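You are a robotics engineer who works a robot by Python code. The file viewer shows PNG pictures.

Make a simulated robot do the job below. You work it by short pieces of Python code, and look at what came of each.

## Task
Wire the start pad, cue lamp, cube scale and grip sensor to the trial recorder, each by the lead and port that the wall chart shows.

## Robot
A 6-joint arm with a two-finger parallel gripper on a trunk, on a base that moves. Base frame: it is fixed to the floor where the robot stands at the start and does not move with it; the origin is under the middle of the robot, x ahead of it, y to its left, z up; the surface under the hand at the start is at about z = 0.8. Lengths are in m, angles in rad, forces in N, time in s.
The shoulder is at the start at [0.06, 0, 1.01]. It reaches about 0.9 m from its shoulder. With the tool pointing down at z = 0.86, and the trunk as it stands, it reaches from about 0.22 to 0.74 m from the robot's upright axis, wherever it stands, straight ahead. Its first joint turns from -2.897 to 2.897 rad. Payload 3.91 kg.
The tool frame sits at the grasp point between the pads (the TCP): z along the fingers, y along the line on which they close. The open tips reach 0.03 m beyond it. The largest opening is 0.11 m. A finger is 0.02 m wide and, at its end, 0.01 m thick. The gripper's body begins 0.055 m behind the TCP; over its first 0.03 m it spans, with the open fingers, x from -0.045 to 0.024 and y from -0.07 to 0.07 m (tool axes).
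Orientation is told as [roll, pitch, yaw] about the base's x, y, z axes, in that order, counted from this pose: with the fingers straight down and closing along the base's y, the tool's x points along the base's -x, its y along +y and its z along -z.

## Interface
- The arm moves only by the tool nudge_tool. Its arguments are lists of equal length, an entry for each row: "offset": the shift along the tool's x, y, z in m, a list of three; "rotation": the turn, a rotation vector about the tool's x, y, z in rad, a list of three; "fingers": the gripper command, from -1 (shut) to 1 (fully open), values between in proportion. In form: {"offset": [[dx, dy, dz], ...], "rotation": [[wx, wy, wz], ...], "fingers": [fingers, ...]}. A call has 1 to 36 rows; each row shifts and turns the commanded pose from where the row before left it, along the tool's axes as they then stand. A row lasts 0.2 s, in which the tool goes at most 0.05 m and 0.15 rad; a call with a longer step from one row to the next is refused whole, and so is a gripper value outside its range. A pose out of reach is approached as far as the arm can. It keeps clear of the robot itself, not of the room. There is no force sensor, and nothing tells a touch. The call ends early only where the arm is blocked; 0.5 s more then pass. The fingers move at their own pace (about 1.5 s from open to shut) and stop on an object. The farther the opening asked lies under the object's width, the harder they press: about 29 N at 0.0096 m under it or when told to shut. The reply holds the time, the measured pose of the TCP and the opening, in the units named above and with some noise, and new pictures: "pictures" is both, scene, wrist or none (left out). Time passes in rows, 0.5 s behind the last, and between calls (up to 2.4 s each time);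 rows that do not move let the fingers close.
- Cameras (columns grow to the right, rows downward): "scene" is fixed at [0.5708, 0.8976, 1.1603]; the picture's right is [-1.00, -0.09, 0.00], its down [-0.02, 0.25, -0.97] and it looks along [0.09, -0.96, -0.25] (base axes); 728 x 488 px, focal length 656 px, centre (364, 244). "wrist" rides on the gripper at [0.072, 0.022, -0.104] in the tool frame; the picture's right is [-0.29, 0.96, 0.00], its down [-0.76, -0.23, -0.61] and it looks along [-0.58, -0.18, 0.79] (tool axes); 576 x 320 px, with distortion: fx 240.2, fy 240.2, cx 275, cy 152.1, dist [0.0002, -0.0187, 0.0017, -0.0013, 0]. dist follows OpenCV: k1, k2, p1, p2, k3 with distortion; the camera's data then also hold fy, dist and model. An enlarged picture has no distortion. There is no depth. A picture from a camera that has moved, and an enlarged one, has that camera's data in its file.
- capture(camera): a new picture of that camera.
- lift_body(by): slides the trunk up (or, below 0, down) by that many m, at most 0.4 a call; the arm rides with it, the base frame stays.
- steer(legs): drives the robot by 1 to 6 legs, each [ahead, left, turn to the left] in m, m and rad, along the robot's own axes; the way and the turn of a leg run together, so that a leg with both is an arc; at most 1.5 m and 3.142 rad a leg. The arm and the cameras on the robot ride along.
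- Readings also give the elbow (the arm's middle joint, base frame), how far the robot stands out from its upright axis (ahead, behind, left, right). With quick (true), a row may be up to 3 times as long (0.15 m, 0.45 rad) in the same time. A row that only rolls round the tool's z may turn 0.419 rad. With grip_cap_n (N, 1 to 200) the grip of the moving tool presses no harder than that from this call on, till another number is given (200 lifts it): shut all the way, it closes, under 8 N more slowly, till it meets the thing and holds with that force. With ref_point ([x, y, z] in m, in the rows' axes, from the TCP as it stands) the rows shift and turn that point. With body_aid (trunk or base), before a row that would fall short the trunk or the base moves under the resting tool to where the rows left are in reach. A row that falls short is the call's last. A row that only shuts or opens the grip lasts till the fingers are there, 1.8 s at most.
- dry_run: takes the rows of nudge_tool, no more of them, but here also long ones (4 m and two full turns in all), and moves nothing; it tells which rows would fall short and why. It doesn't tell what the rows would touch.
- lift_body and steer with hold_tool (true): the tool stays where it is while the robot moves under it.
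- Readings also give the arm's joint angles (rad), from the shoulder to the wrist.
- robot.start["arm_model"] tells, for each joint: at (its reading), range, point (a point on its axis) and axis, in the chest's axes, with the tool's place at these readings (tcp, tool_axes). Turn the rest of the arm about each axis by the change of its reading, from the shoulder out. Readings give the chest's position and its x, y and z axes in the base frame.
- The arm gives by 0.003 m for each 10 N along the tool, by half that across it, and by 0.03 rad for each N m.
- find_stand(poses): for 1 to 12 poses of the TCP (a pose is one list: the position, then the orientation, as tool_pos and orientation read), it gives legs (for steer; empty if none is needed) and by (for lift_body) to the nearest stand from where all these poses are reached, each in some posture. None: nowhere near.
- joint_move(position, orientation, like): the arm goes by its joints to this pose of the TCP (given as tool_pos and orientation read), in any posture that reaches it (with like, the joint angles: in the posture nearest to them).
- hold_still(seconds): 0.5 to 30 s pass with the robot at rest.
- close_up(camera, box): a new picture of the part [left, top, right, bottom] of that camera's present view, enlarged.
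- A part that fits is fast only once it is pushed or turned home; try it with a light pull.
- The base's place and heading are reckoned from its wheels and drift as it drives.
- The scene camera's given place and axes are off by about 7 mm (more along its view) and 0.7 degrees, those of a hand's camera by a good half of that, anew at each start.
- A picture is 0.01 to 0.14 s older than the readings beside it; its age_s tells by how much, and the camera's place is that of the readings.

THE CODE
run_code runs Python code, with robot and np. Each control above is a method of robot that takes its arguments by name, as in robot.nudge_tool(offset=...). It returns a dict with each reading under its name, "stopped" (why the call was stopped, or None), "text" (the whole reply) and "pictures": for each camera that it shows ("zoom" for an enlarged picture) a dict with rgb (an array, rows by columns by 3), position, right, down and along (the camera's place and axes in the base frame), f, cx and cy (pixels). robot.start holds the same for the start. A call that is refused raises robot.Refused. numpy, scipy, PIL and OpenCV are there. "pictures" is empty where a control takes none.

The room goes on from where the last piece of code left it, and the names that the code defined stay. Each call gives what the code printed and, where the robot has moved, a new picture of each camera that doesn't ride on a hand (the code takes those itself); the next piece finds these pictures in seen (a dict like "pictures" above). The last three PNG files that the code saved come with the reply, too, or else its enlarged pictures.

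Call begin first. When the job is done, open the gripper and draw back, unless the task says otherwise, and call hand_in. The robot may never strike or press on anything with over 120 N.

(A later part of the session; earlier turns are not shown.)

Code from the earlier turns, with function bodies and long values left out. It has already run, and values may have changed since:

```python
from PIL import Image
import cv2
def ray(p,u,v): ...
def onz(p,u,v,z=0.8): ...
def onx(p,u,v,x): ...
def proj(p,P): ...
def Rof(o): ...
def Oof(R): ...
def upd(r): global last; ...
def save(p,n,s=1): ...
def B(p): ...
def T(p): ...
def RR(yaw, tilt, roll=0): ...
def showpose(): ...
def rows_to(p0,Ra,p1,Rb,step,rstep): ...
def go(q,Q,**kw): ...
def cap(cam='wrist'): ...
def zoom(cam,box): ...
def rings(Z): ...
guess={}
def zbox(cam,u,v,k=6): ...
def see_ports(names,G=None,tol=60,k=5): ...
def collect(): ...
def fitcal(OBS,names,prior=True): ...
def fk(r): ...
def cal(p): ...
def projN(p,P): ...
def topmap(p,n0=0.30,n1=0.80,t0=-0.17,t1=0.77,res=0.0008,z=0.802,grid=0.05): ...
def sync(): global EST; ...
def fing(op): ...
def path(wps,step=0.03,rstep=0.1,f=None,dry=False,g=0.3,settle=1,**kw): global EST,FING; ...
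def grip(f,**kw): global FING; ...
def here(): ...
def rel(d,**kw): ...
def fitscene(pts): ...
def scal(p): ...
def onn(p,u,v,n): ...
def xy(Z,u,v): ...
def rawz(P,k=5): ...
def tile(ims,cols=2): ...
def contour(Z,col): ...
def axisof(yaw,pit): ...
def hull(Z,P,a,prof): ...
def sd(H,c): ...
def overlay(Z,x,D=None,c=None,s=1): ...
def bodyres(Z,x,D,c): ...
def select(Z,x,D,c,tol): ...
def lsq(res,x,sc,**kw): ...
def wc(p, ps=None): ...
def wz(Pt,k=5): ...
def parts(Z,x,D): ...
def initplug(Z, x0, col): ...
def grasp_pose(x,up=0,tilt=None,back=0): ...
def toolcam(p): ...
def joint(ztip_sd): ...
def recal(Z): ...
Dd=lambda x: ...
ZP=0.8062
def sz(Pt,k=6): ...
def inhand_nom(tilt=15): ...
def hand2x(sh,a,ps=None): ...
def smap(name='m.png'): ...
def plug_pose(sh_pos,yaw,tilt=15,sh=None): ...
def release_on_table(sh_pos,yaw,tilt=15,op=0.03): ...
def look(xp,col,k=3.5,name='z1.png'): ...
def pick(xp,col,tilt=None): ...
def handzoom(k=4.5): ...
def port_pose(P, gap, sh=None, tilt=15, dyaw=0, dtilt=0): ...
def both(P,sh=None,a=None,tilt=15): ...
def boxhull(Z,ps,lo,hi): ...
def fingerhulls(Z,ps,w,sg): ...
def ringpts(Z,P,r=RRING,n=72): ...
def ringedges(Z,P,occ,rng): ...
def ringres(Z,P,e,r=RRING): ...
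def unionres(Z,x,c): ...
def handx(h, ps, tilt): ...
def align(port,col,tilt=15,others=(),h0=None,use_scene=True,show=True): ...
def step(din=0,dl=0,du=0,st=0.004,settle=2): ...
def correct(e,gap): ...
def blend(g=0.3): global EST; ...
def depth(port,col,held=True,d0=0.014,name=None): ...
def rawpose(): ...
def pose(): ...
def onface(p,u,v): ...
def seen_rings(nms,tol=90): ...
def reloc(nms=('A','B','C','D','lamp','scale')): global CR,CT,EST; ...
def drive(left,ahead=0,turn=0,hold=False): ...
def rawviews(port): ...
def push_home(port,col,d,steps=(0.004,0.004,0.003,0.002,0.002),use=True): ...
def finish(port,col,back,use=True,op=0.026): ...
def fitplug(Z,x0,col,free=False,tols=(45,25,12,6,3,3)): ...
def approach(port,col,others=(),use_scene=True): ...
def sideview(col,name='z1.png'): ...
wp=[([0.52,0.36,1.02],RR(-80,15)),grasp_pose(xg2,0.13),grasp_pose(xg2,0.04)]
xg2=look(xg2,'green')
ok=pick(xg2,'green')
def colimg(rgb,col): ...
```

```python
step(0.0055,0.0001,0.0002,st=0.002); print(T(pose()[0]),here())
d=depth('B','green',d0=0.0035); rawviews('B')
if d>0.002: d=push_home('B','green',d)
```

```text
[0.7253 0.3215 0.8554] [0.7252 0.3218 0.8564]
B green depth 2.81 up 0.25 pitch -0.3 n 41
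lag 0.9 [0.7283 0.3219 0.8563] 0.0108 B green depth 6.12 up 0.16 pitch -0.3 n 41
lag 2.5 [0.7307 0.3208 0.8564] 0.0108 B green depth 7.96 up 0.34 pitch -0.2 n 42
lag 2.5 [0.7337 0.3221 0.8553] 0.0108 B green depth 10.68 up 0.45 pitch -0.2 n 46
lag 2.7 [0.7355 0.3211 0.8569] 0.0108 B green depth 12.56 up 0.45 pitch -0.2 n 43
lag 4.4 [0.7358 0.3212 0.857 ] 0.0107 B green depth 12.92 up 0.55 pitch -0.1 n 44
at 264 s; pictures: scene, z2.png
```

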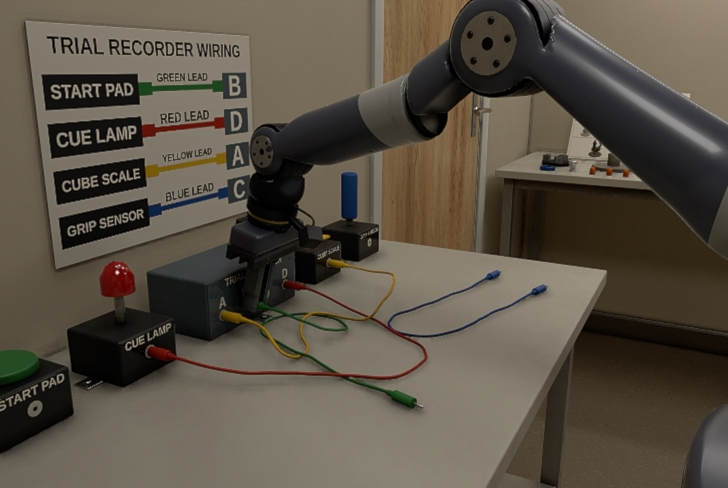

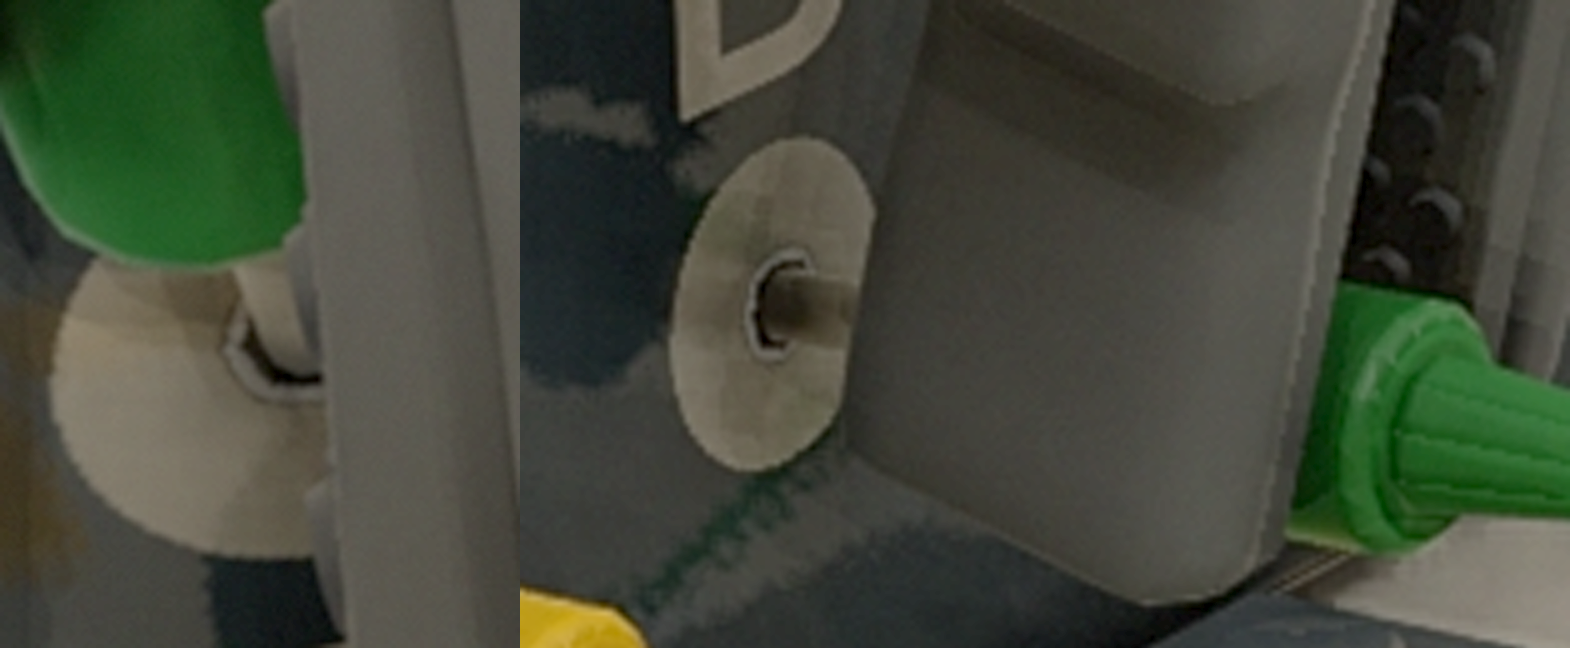

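```python
d=push_home('B','green',d,steps=(0.0015,))
finish('B','green',0.0058)
go([0.60,0.36,1.05],RR(0,15)); smap()
```

```text
lag 5.8 [0.7359 0.3212 0.8571] 0.0107 B green depth 12.90 up 0.28 pitch -0.5 n 43
pull [0.7354 0.3212 0.8565] [0.7344 0.3217 0.8564]
B green depth 12.94 up 0.11 pitch 0.2 n 44
opening 0.026
B green depth 13.85 up 0.18 pitch -0.1 n 151
at 272 s; pictures: scene, z1.png, z2.png, m.png
```

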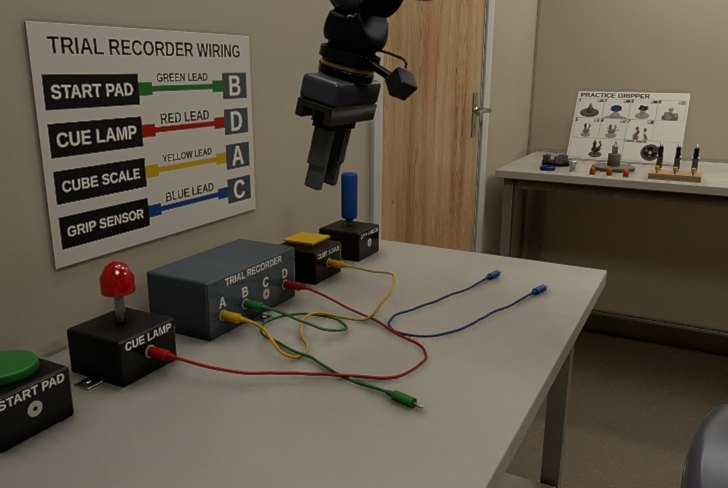

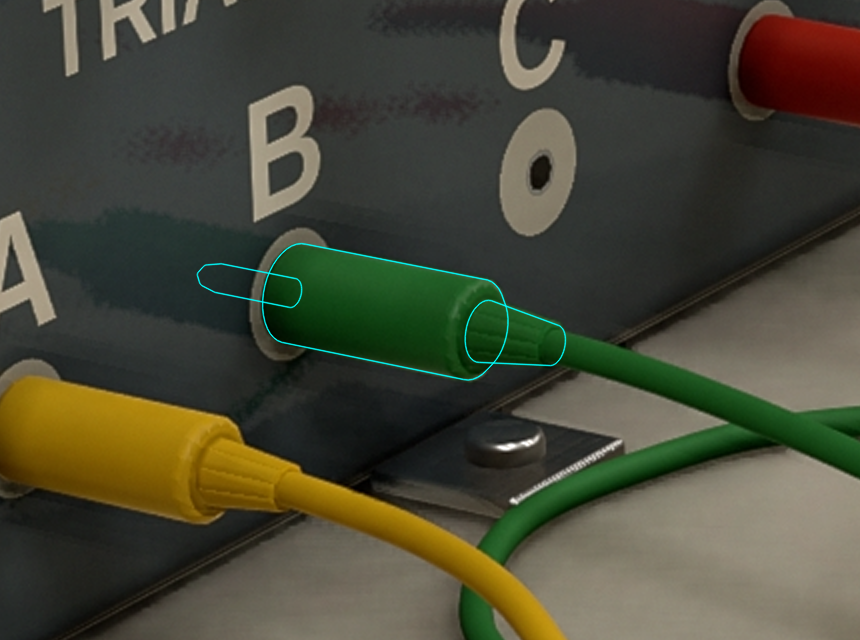

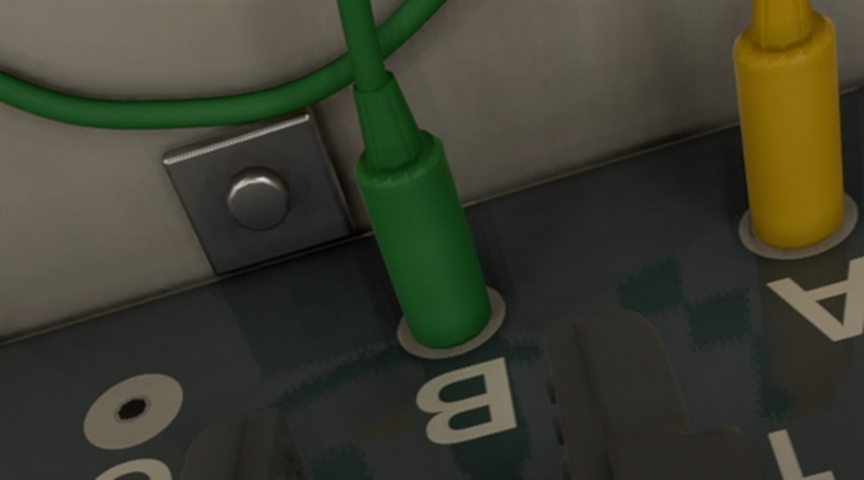

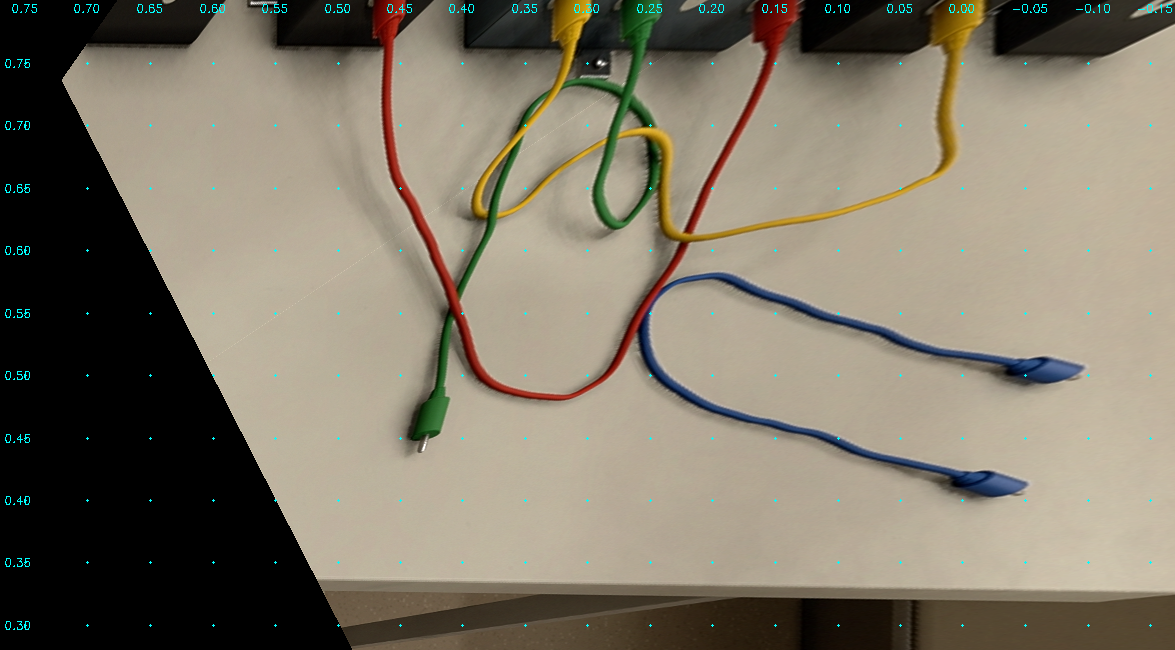

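```python
xg1=np.array([0.449,0.436,ZP,np.radians(165),0])
wp=[([0.52,0.42,1.02],RR(80,15)),grasp_pose(xg1,0.13),grasp_pose(xg1,0.04)]
print(path(wp+[grasp_pose(xg1,0)],dry=True,step=0.045,rstep=0.14))
path(wp,f=fing(0.03)); showpose()
xg1=look(xg1,'green')
save(zbox('scene',300,335,4),'z2.png',1.5)
```

```text
every row is in reach
T pos [0.4682 0.4295 0.8719] yaw 164.93 tilt 14.95 roll 0.23 open 0.0301 q [0.049, 0.714, 0.0, 1.538, 0.054, 1.148, -2.971] t 279.1
plug [0.4475 0.4388 0.8062] yaw 163.8 pitch 0.0 n 152 rms 0.47 dil 0.8
plug [0.4478 0.4386 0.8068] yaw 163.9 pitch 1.1 n 152 rms 0.43 dil 0.7
at 279 s; pictures: scene, z1.png, z2.png
```

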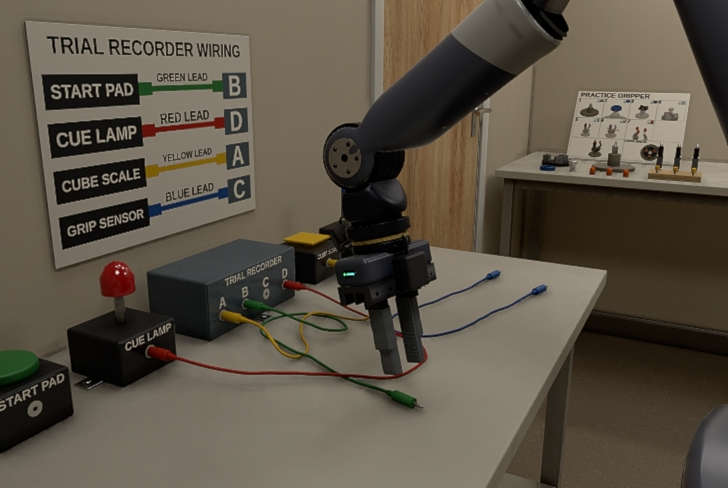

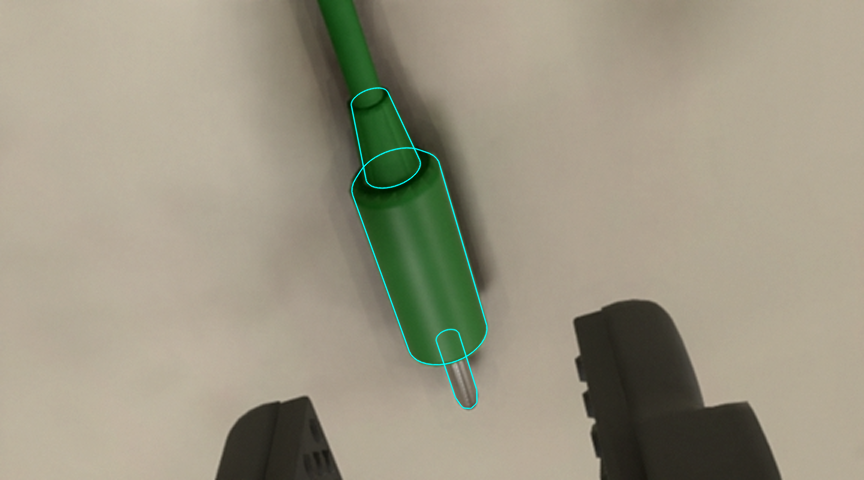

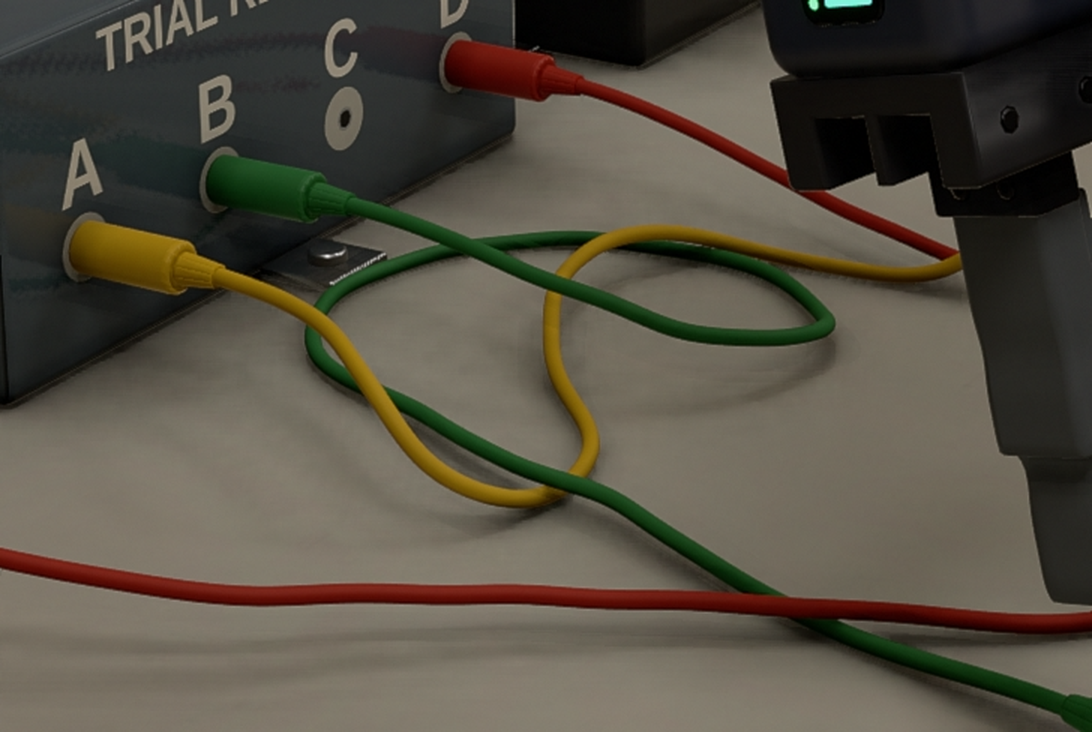

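```python
ok=pick(xg1,'green'); print(ok)
if ok:
    path([([0.48,0.47,0.865],RR(140,15)),([0.52,0.54,0.87],RR(105,15))],step=0.008,rstep=0.08)
    save(zbox('scene',290,345,2.5),'s1.png',1.3)
    path([([0.57,0.60,0.87],RR(70,15))],step=0.008,rstep=0.08); showpose()
    save(zbox('scene',290,345,2.5),'s2.png',1.3)
```

```text
plug [0.4472 0.4383 0.8062] yaw 163.7 pitch 0.0 n 165 rms 0.73 dil 0.9
T pos [0.4653 0.4329 0.8335] yaw 163.84 tilt 15.01 roll 0.23 open 0.0301 q [0.045, 0.787, 0.0, 1.559, 0.063, 1.052, -2.958] t 281.0
opening 0.011
open 0.011
True
T pos [0.57   0.5998 0.8697] yaw 70.28 tilt 15.18 roll -0.06 open 0.011 q [-0.223, 0.803, 0.0, 1.374, 0.304, 0.846, -1.206] t 289.4
at 289 s; pictures: scene, s1.png, s2.png
```

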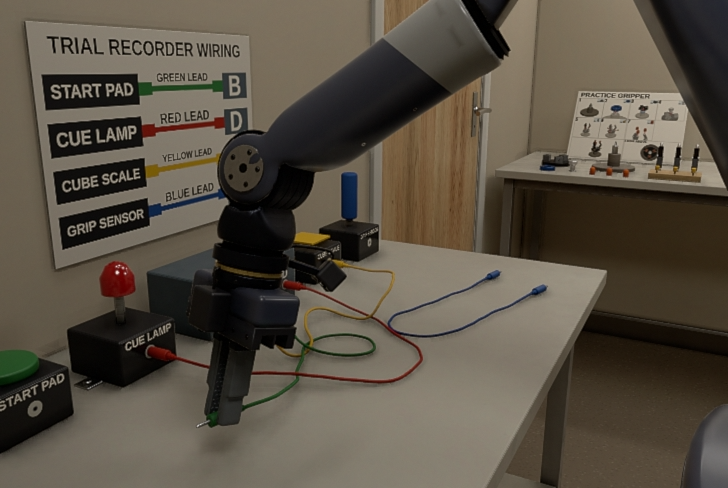

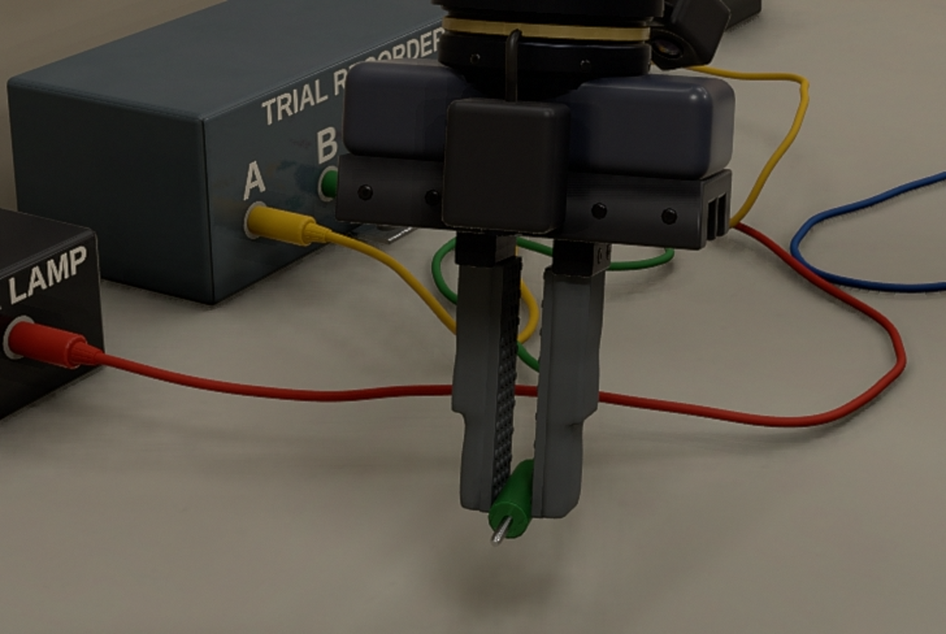

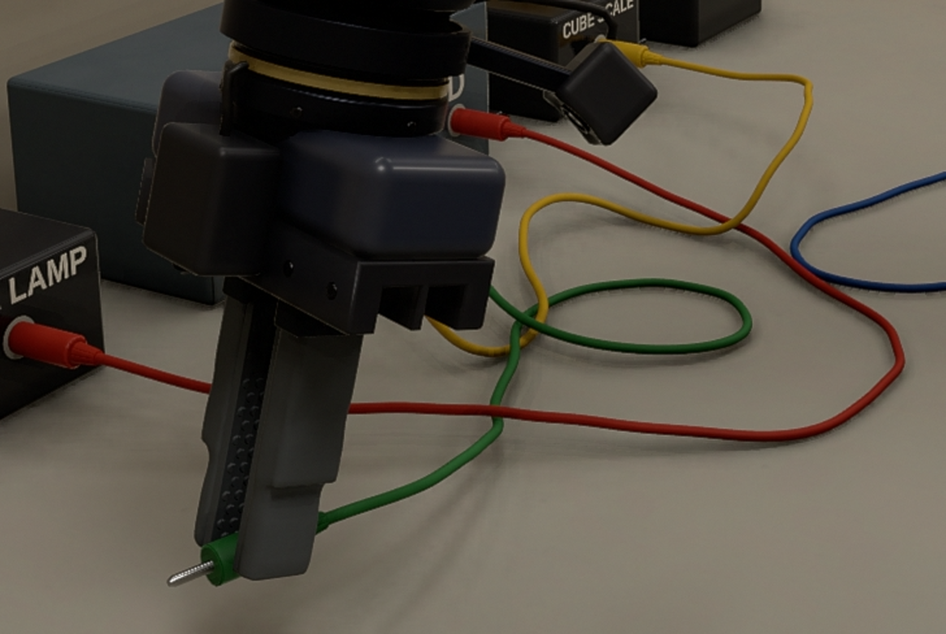

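```python
path([([0.62,0.645,0.87],RR(45,15))],step=0.008,rstep=0.08); showpose()
ys=sideview('green')
save(zbox('scene',290,345,2.5),'s1.png',1.3)
path([port_pose(guess['start']+[0,0,0.005],0.05)],step=0.008,rstep=0.08); showpose()
save(zbox('scene',290,345,2.5),'s2.png',1.3)
```

```text
T pos [0.6218 0.6447 0.8689] yaw 44.95 tilt 15.07 roll 0.06 open 0.011 q [-0.314, 0.902, 0.0, 1.183, 0.166, 0.831, -0.583] t 291.8
side: ds -0.95 dh 0.08 pitch in hand -0.31 n 114
T pos [0.6759 0.662  0.8619] yaw -0.54 tilt 14.78 roll 0.11 open 0.011 q [-0.382, 1.054, 0.0, 0.904, -0.115, 0.944, 0.433] t 294.8
at 295 s; pictures: scene, z1.png, s1.png, s2.png
```

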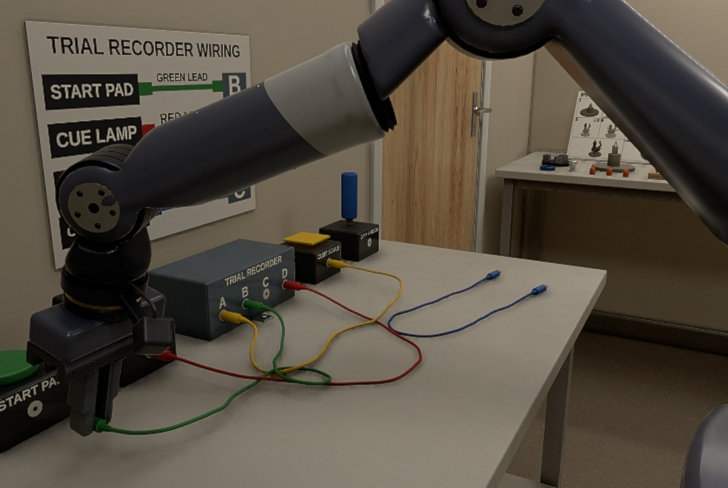

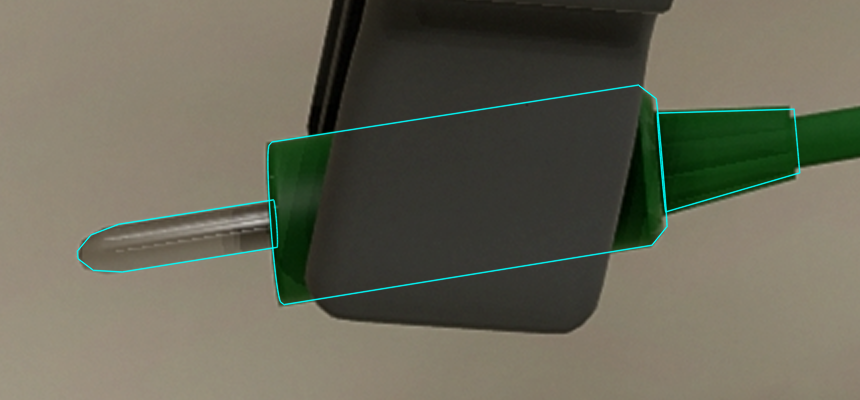

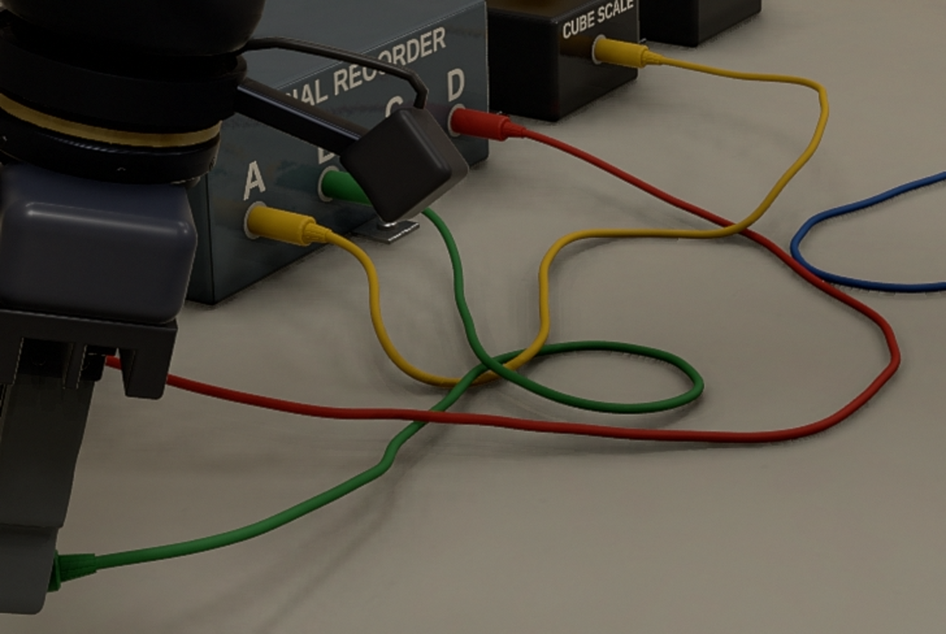

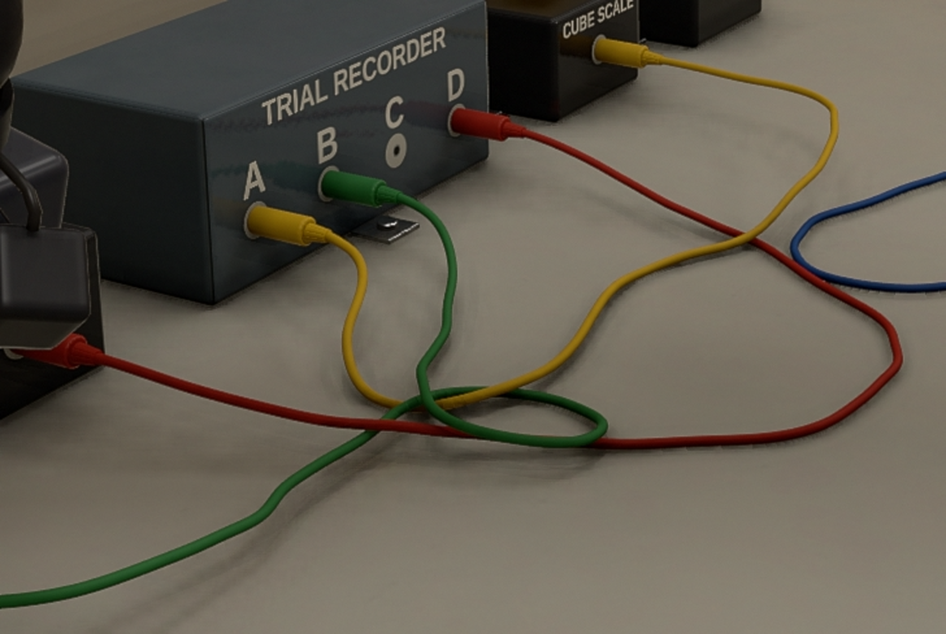

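```python
e=approach('start','green')
```

```text
T pos [0.7129 0.6627 0.8571] yaw -0.60 tilt 14.67 roll 0.06 open 0.011 q [-0.361, 1.161, 0.0, 0.7, -0.103, 1.038, 0.398] t 296.1
tip-port mm (in,left,up) [-18.13   1.15   3.01] yaw -0.0 pitch 0.6 | tool d [-1.9  1.1  2. ] hand [-1.43  0.88 -0.06] [ 0.6 -0.1] n 52 [39] 76
tip-port mm (in,left,up) [-4.81 -0.84 -0.92] yaw -0.0 pitch 0.5 | tool d [-1.6  0.3  1.2] hand [-1.51  0.87 -0.09] [ 0.5 -0.1] n 52 [39] 82
tip-port mm (in,left,up) [-1.68  0.07  0.04] yaw -0.0 pitch 0.6 | tool d [-1.4  0.3  1.1] hand [-1.6   0.97 -0.08] [ 0.6 -0.1] n 52 [45] 81
at 298 s; pictures: scene, z1.png, z2.png
```

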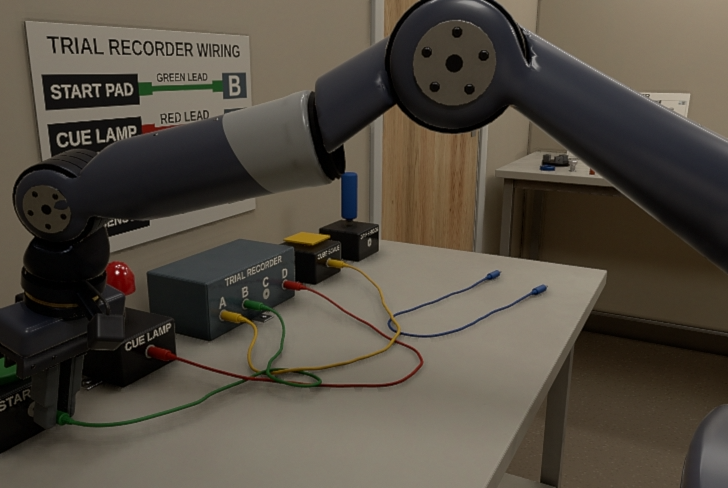

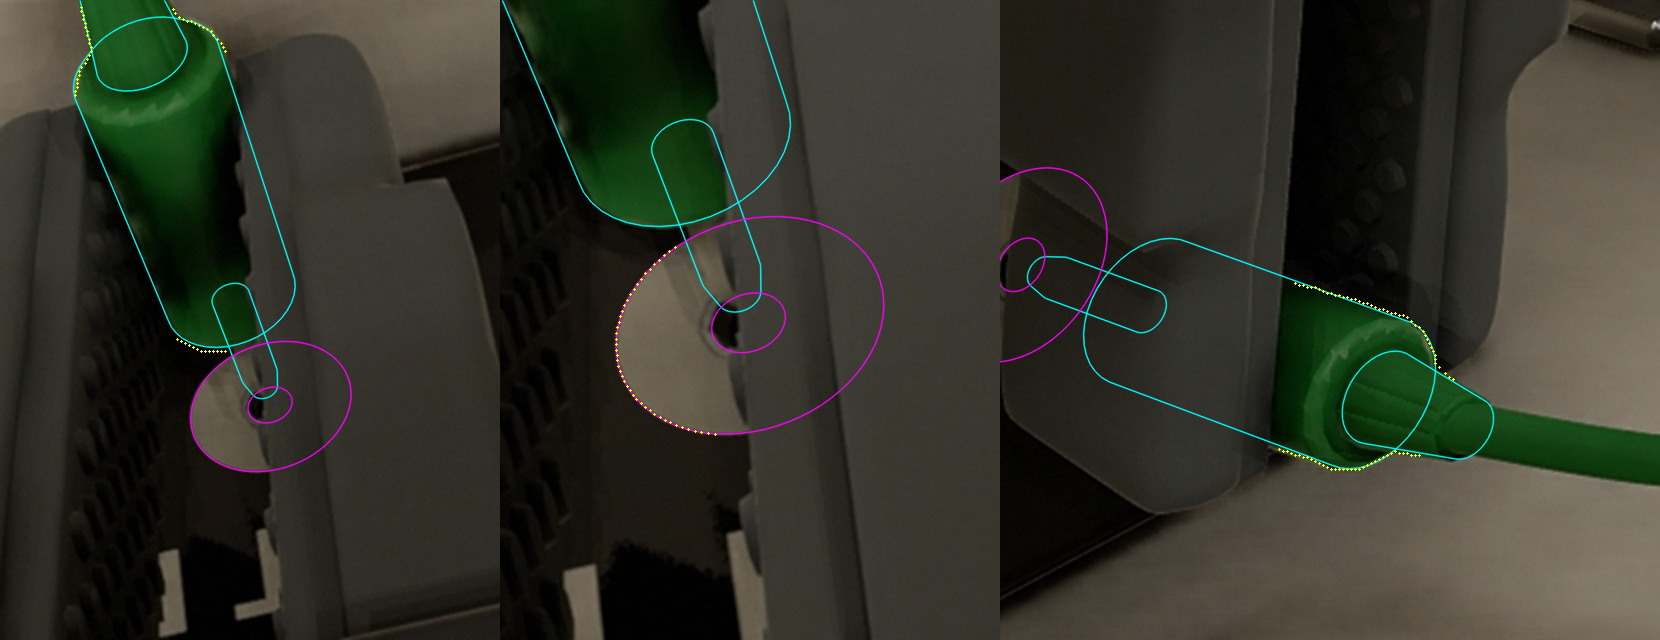

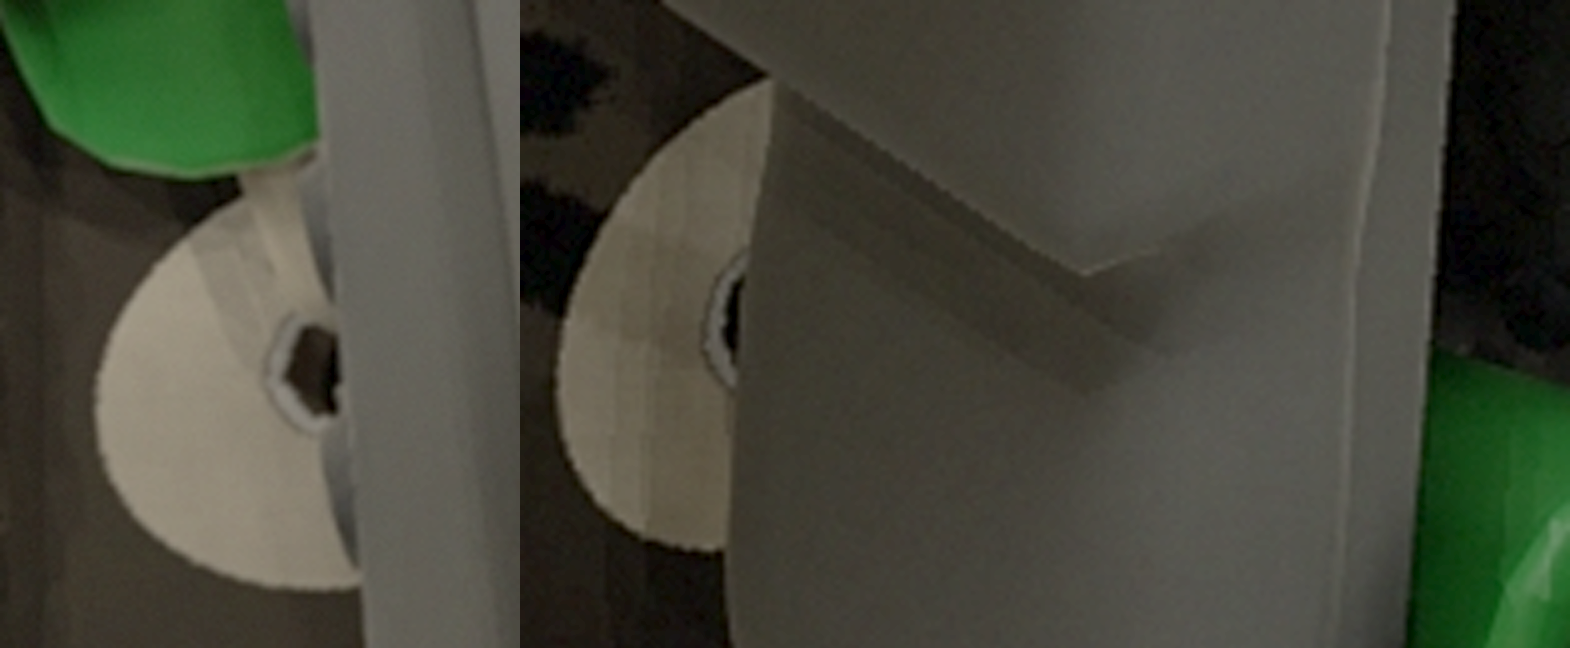

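```python
step(0.0007,0,0.0006)
e,xf=align('start','green',show=False)
step(0.0045,-e[1],0.0006-e[2],st=0.0015); print(T(pose()[0]),here())
e,xf=align('start','green',show=False); rawviews('start')
d=depth('start','green',d0=0.003)
```

```text
tip-port mm (in,left,up) [-1.02  0.96  1.09] yaw -0.1 pitch 1.1 | tool d [-1.4  1.2  1.3] hand [-1.62  0.99 -0.09] [ 1.1 -0.1] n 51 [47] 76
[0.733  0.6611 0.8553] [0.7337 0.6608 0.8556]
tip-port mm (in,left,up) [ 2.72 -0.06  1.01] yaw -0.0 pitch 0.2 | tool d [-2.1  1.1  2.1] hand [-1.72  0.98 -0.06] [ 0.2 -0.1] n 52 [38] 70
start green depth 2.57 up 1.64 pitch 1.2 n 79
at 300 s; pictures: scene, z2.png
```

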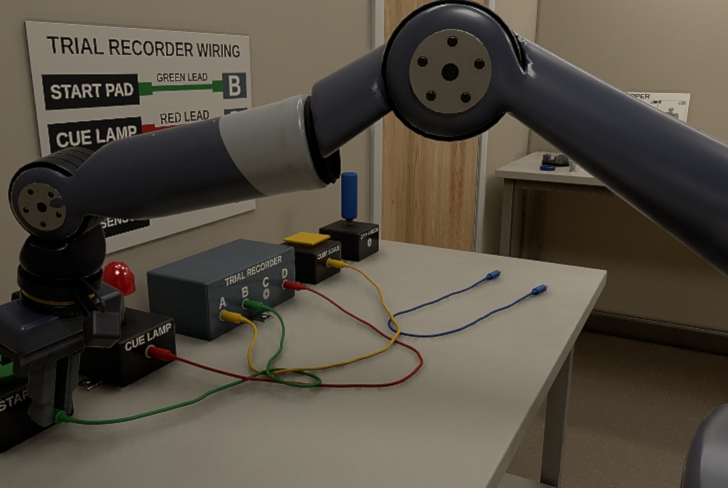

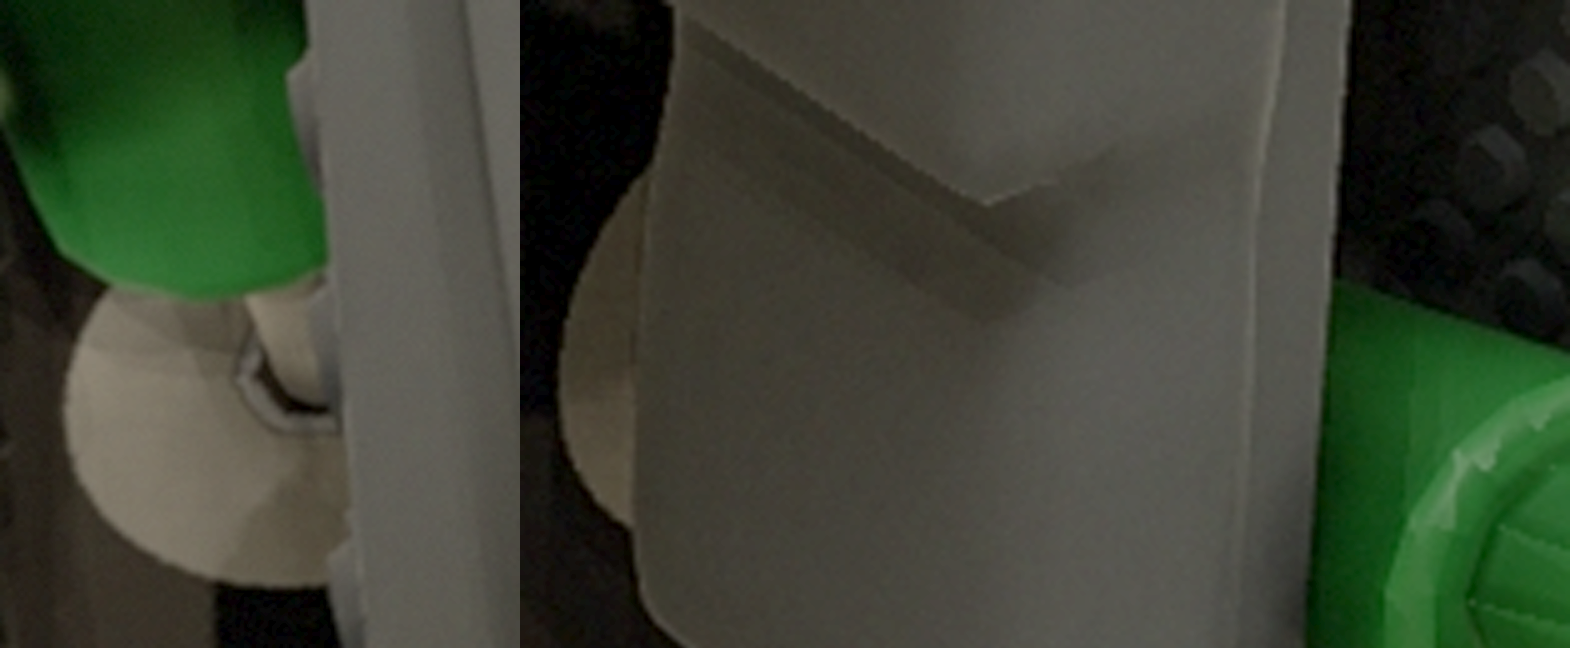

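```python
d=push_home('start','green',d,steps=(0.004,0.004,0.003,0.002,0.002,0.0015))
```

```text
lag 0.6 [0.7371 0.6616 0.8568] 0.011 start green depth 6.16 up 1.74 pitch 1.8 n 83
lag 1.7 [0.7401 0.6617 0.8572] 0.011 start green depth 7.85 up 1.90 pitch 2.0 n 79
lag 1.4 [0.7433 0.6606 0.8567] 0.011 start green depth 10.86 up 1.96 pitch 2.3 n 72
lag 3.5 [0.7433 0.6614 0.8568] 0.011 start green depth 12.84 up 1.90 pitch 2.4 n 67
lag 5.5 [0.7432 0.6615 0.8567] 0.011 start green depth 12.81 up 1.85 pitch 2.5 n 67
lag 7.0 [0.7432 0.6615 0.8567] 0.011 start green depth 12.73 up 1.82 pitch 2.2 n 68
at 305 s; pictures: scene, 706_zoom.png, 708_zoom.png, 710_zoom.png
```

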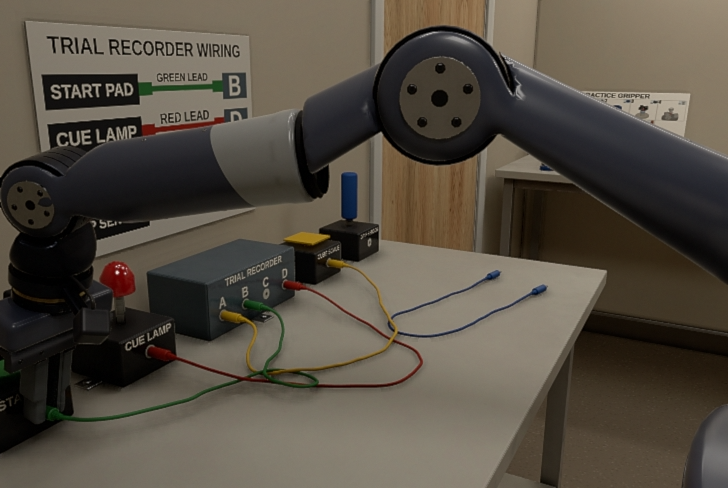

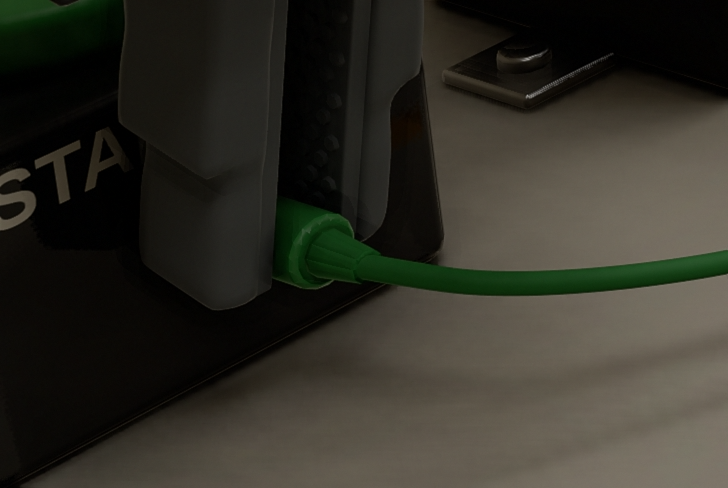

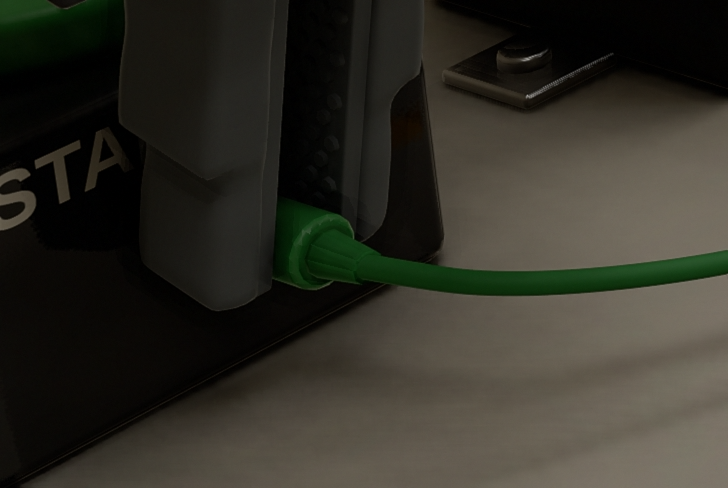

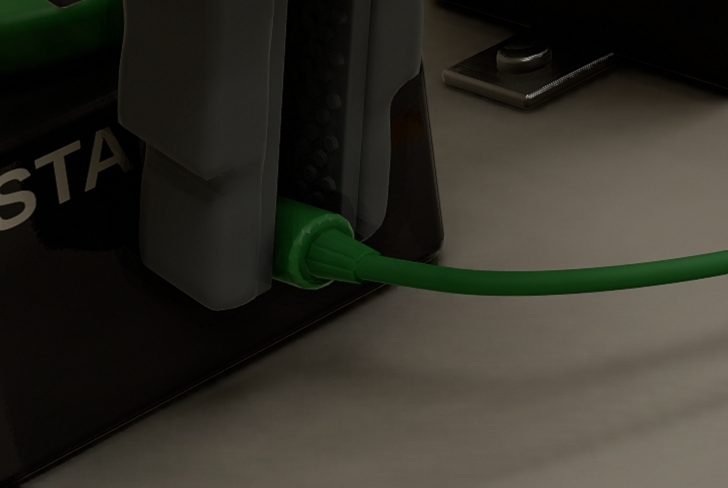

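```python
finish('start','green',0.0068)
go([0.60,0.50,1.05],RR(0,15)); smap()
```

```text
pull [0.7441 0.6622 0.8557] [0.7419 0.6607 0.8556]
start green depth 12.81 up 1.44 pitch 2.8 n 79
opening 0.0259
start green depth 13.82 up 0.33 pitch 1.2 n 149
at 314 s; pictures: scene, z1.png, z2.png, m.png
```

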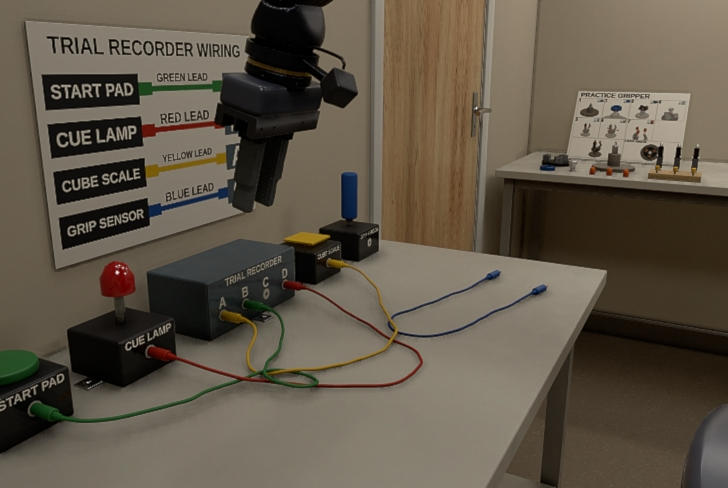

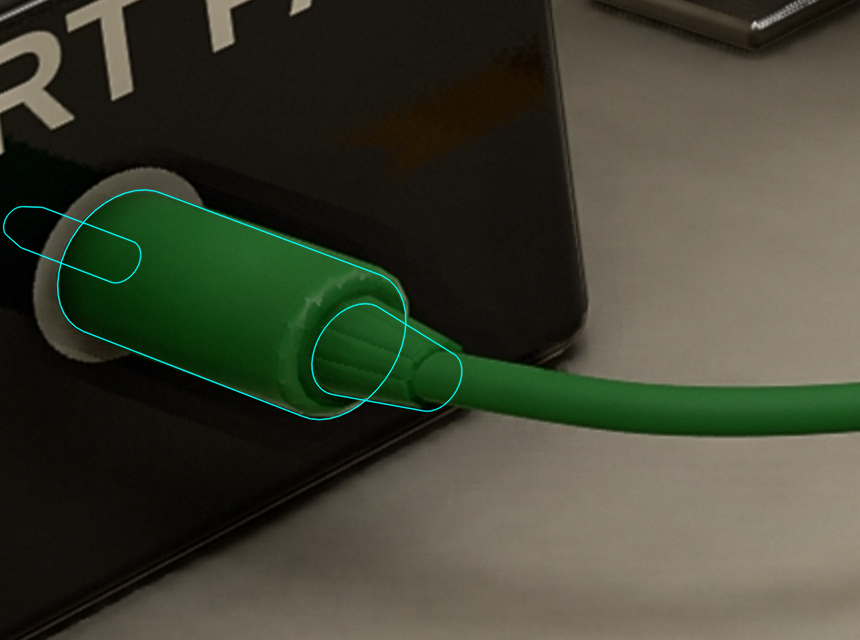

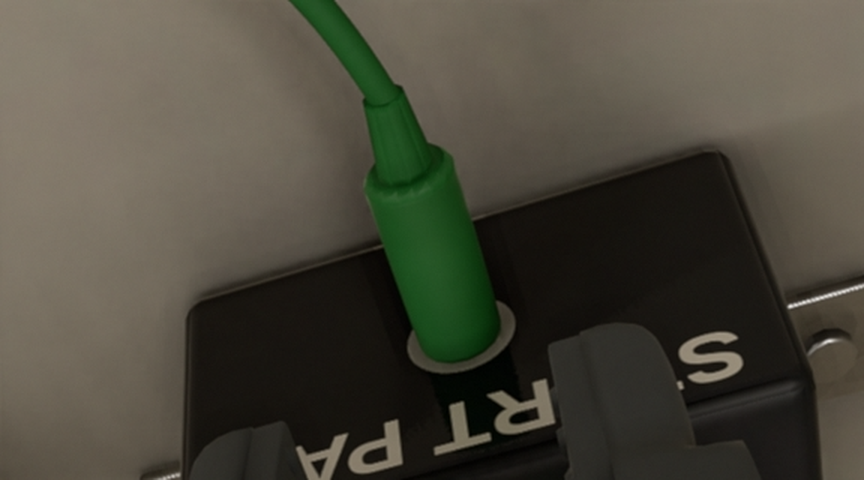

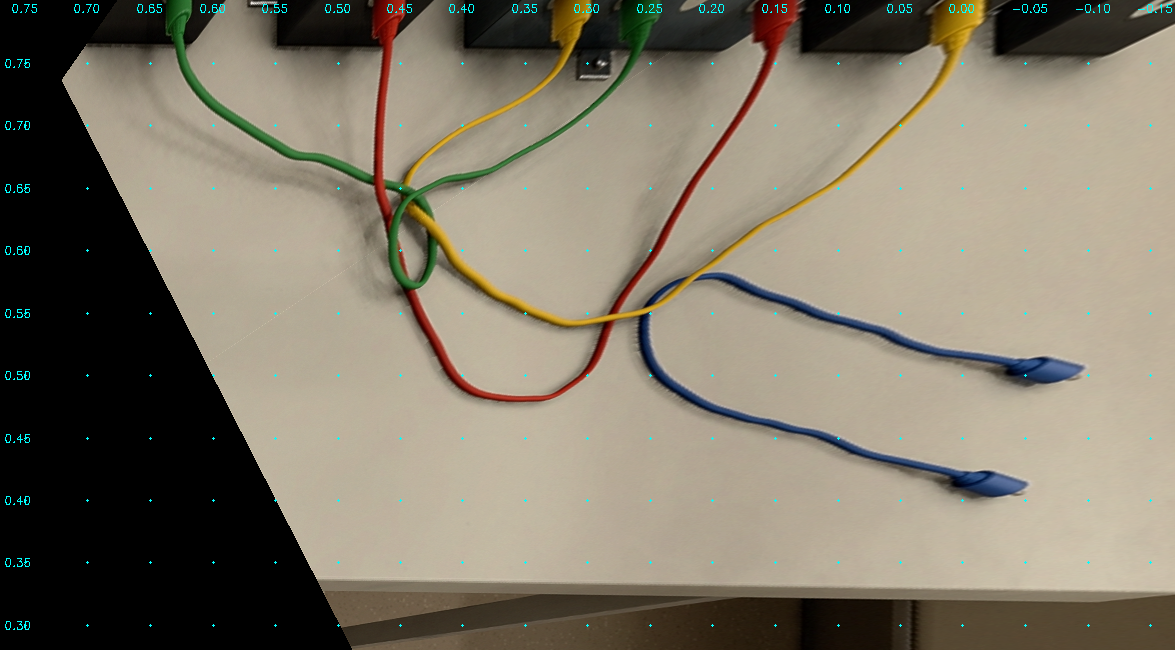

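```python
go([0.60,0.56,1.0],RR(0,15),f=1.0)
drive(-0.34)
go([0.63,0.12,0.96],RR(0,15)); reloc(('C','grip'))
xb1=np.array([0.502,-0.072,ZP,np.radians(-100),0])
path([([0.55,0.0,0.98],RR(-60,15)),grasp_pose(xb1,0.12),grasp_pose(xb1,0.04)],f=fing(0.03)); showpose()
xb1=look(xb1,'blue')
```

```text
robot T [-0.0005  0.1089  0.    ] heading -0.42690692965594385
rings []
T pos [ 0.5036 -0.0522  0.8732] yaw -100.18 tilt 14.84 roll -0.06 open 0.0299 q [0.218, 0.728, 0.0, 1.508, -0.328, 0.918, 1.719] t 324.9
plug [ 0.4955 -0.0642  0.8062] yaw -104.4 pitch 0.0 n 161 rms 0.72 dil -0.4
plug [ 0.4944 -0.0671  0.8028] yaw -103.6 pitch 7.5 n 161 rms 0.70 dil 0.7
at 325 s; pictures: scene, z1.png
```

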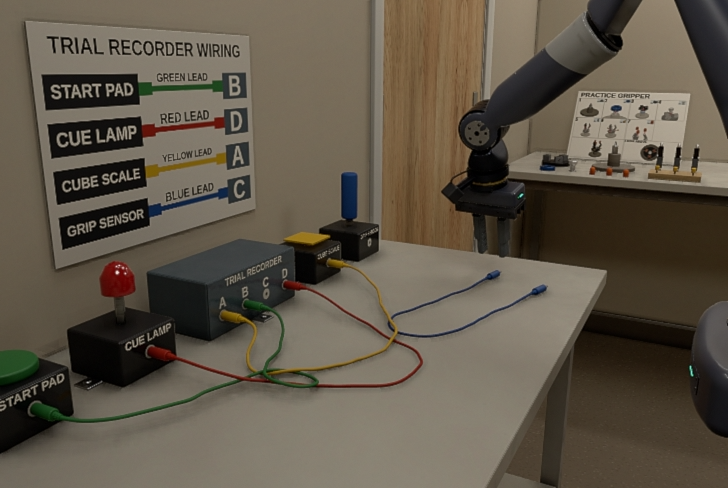

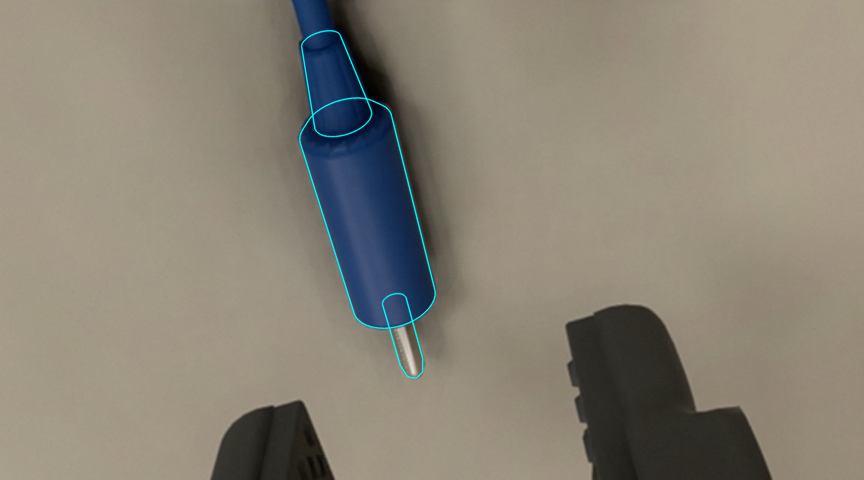

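```python
ok=pick(xb1,'blue'); print(ok)
if ok:
    path([([0.53,-0.01,0.90],RR(-80,15)),([0.59,0.10,0.93],RR(-35,15)),([0.62,0.17,0.93],RR(0,15))],step=0.015); showpose()
    reloc(('C','grip'))
    save(cap(),'w.png',2)
```

```text
plug [ 0.4948 -0.0653  0.8062] yaw -104.3 pitch 0.0 n 160 rms 0.81 dil -0.4
T pos [ 0.4996 -0.0447  0.833 ] yaw -104.25 tilt 14.95 roll 0.00 open 0.0299 q [0.206, 0.803, 0.0, 1.531, -0.353, 0.845, 1.84] t 326.9
opening 0.0111
open 0.0111
True
T pos [0.6188 0.1703 0.9292] yaw 0.09 tilt 15.24 roll -0.11 open 0.0111 q [-0.138, 0.73, 0.0, 1.29, -0.044, 0.859, 0.148] t 333.5
rings ['C', 'grip']
reloc d [0.3 2.3 1. ] rot deg [-0.1  -0.03  0.42] res [ 0.3  0.  -0.3  0.5]
at 334 s; pictures: scene, w.png
```

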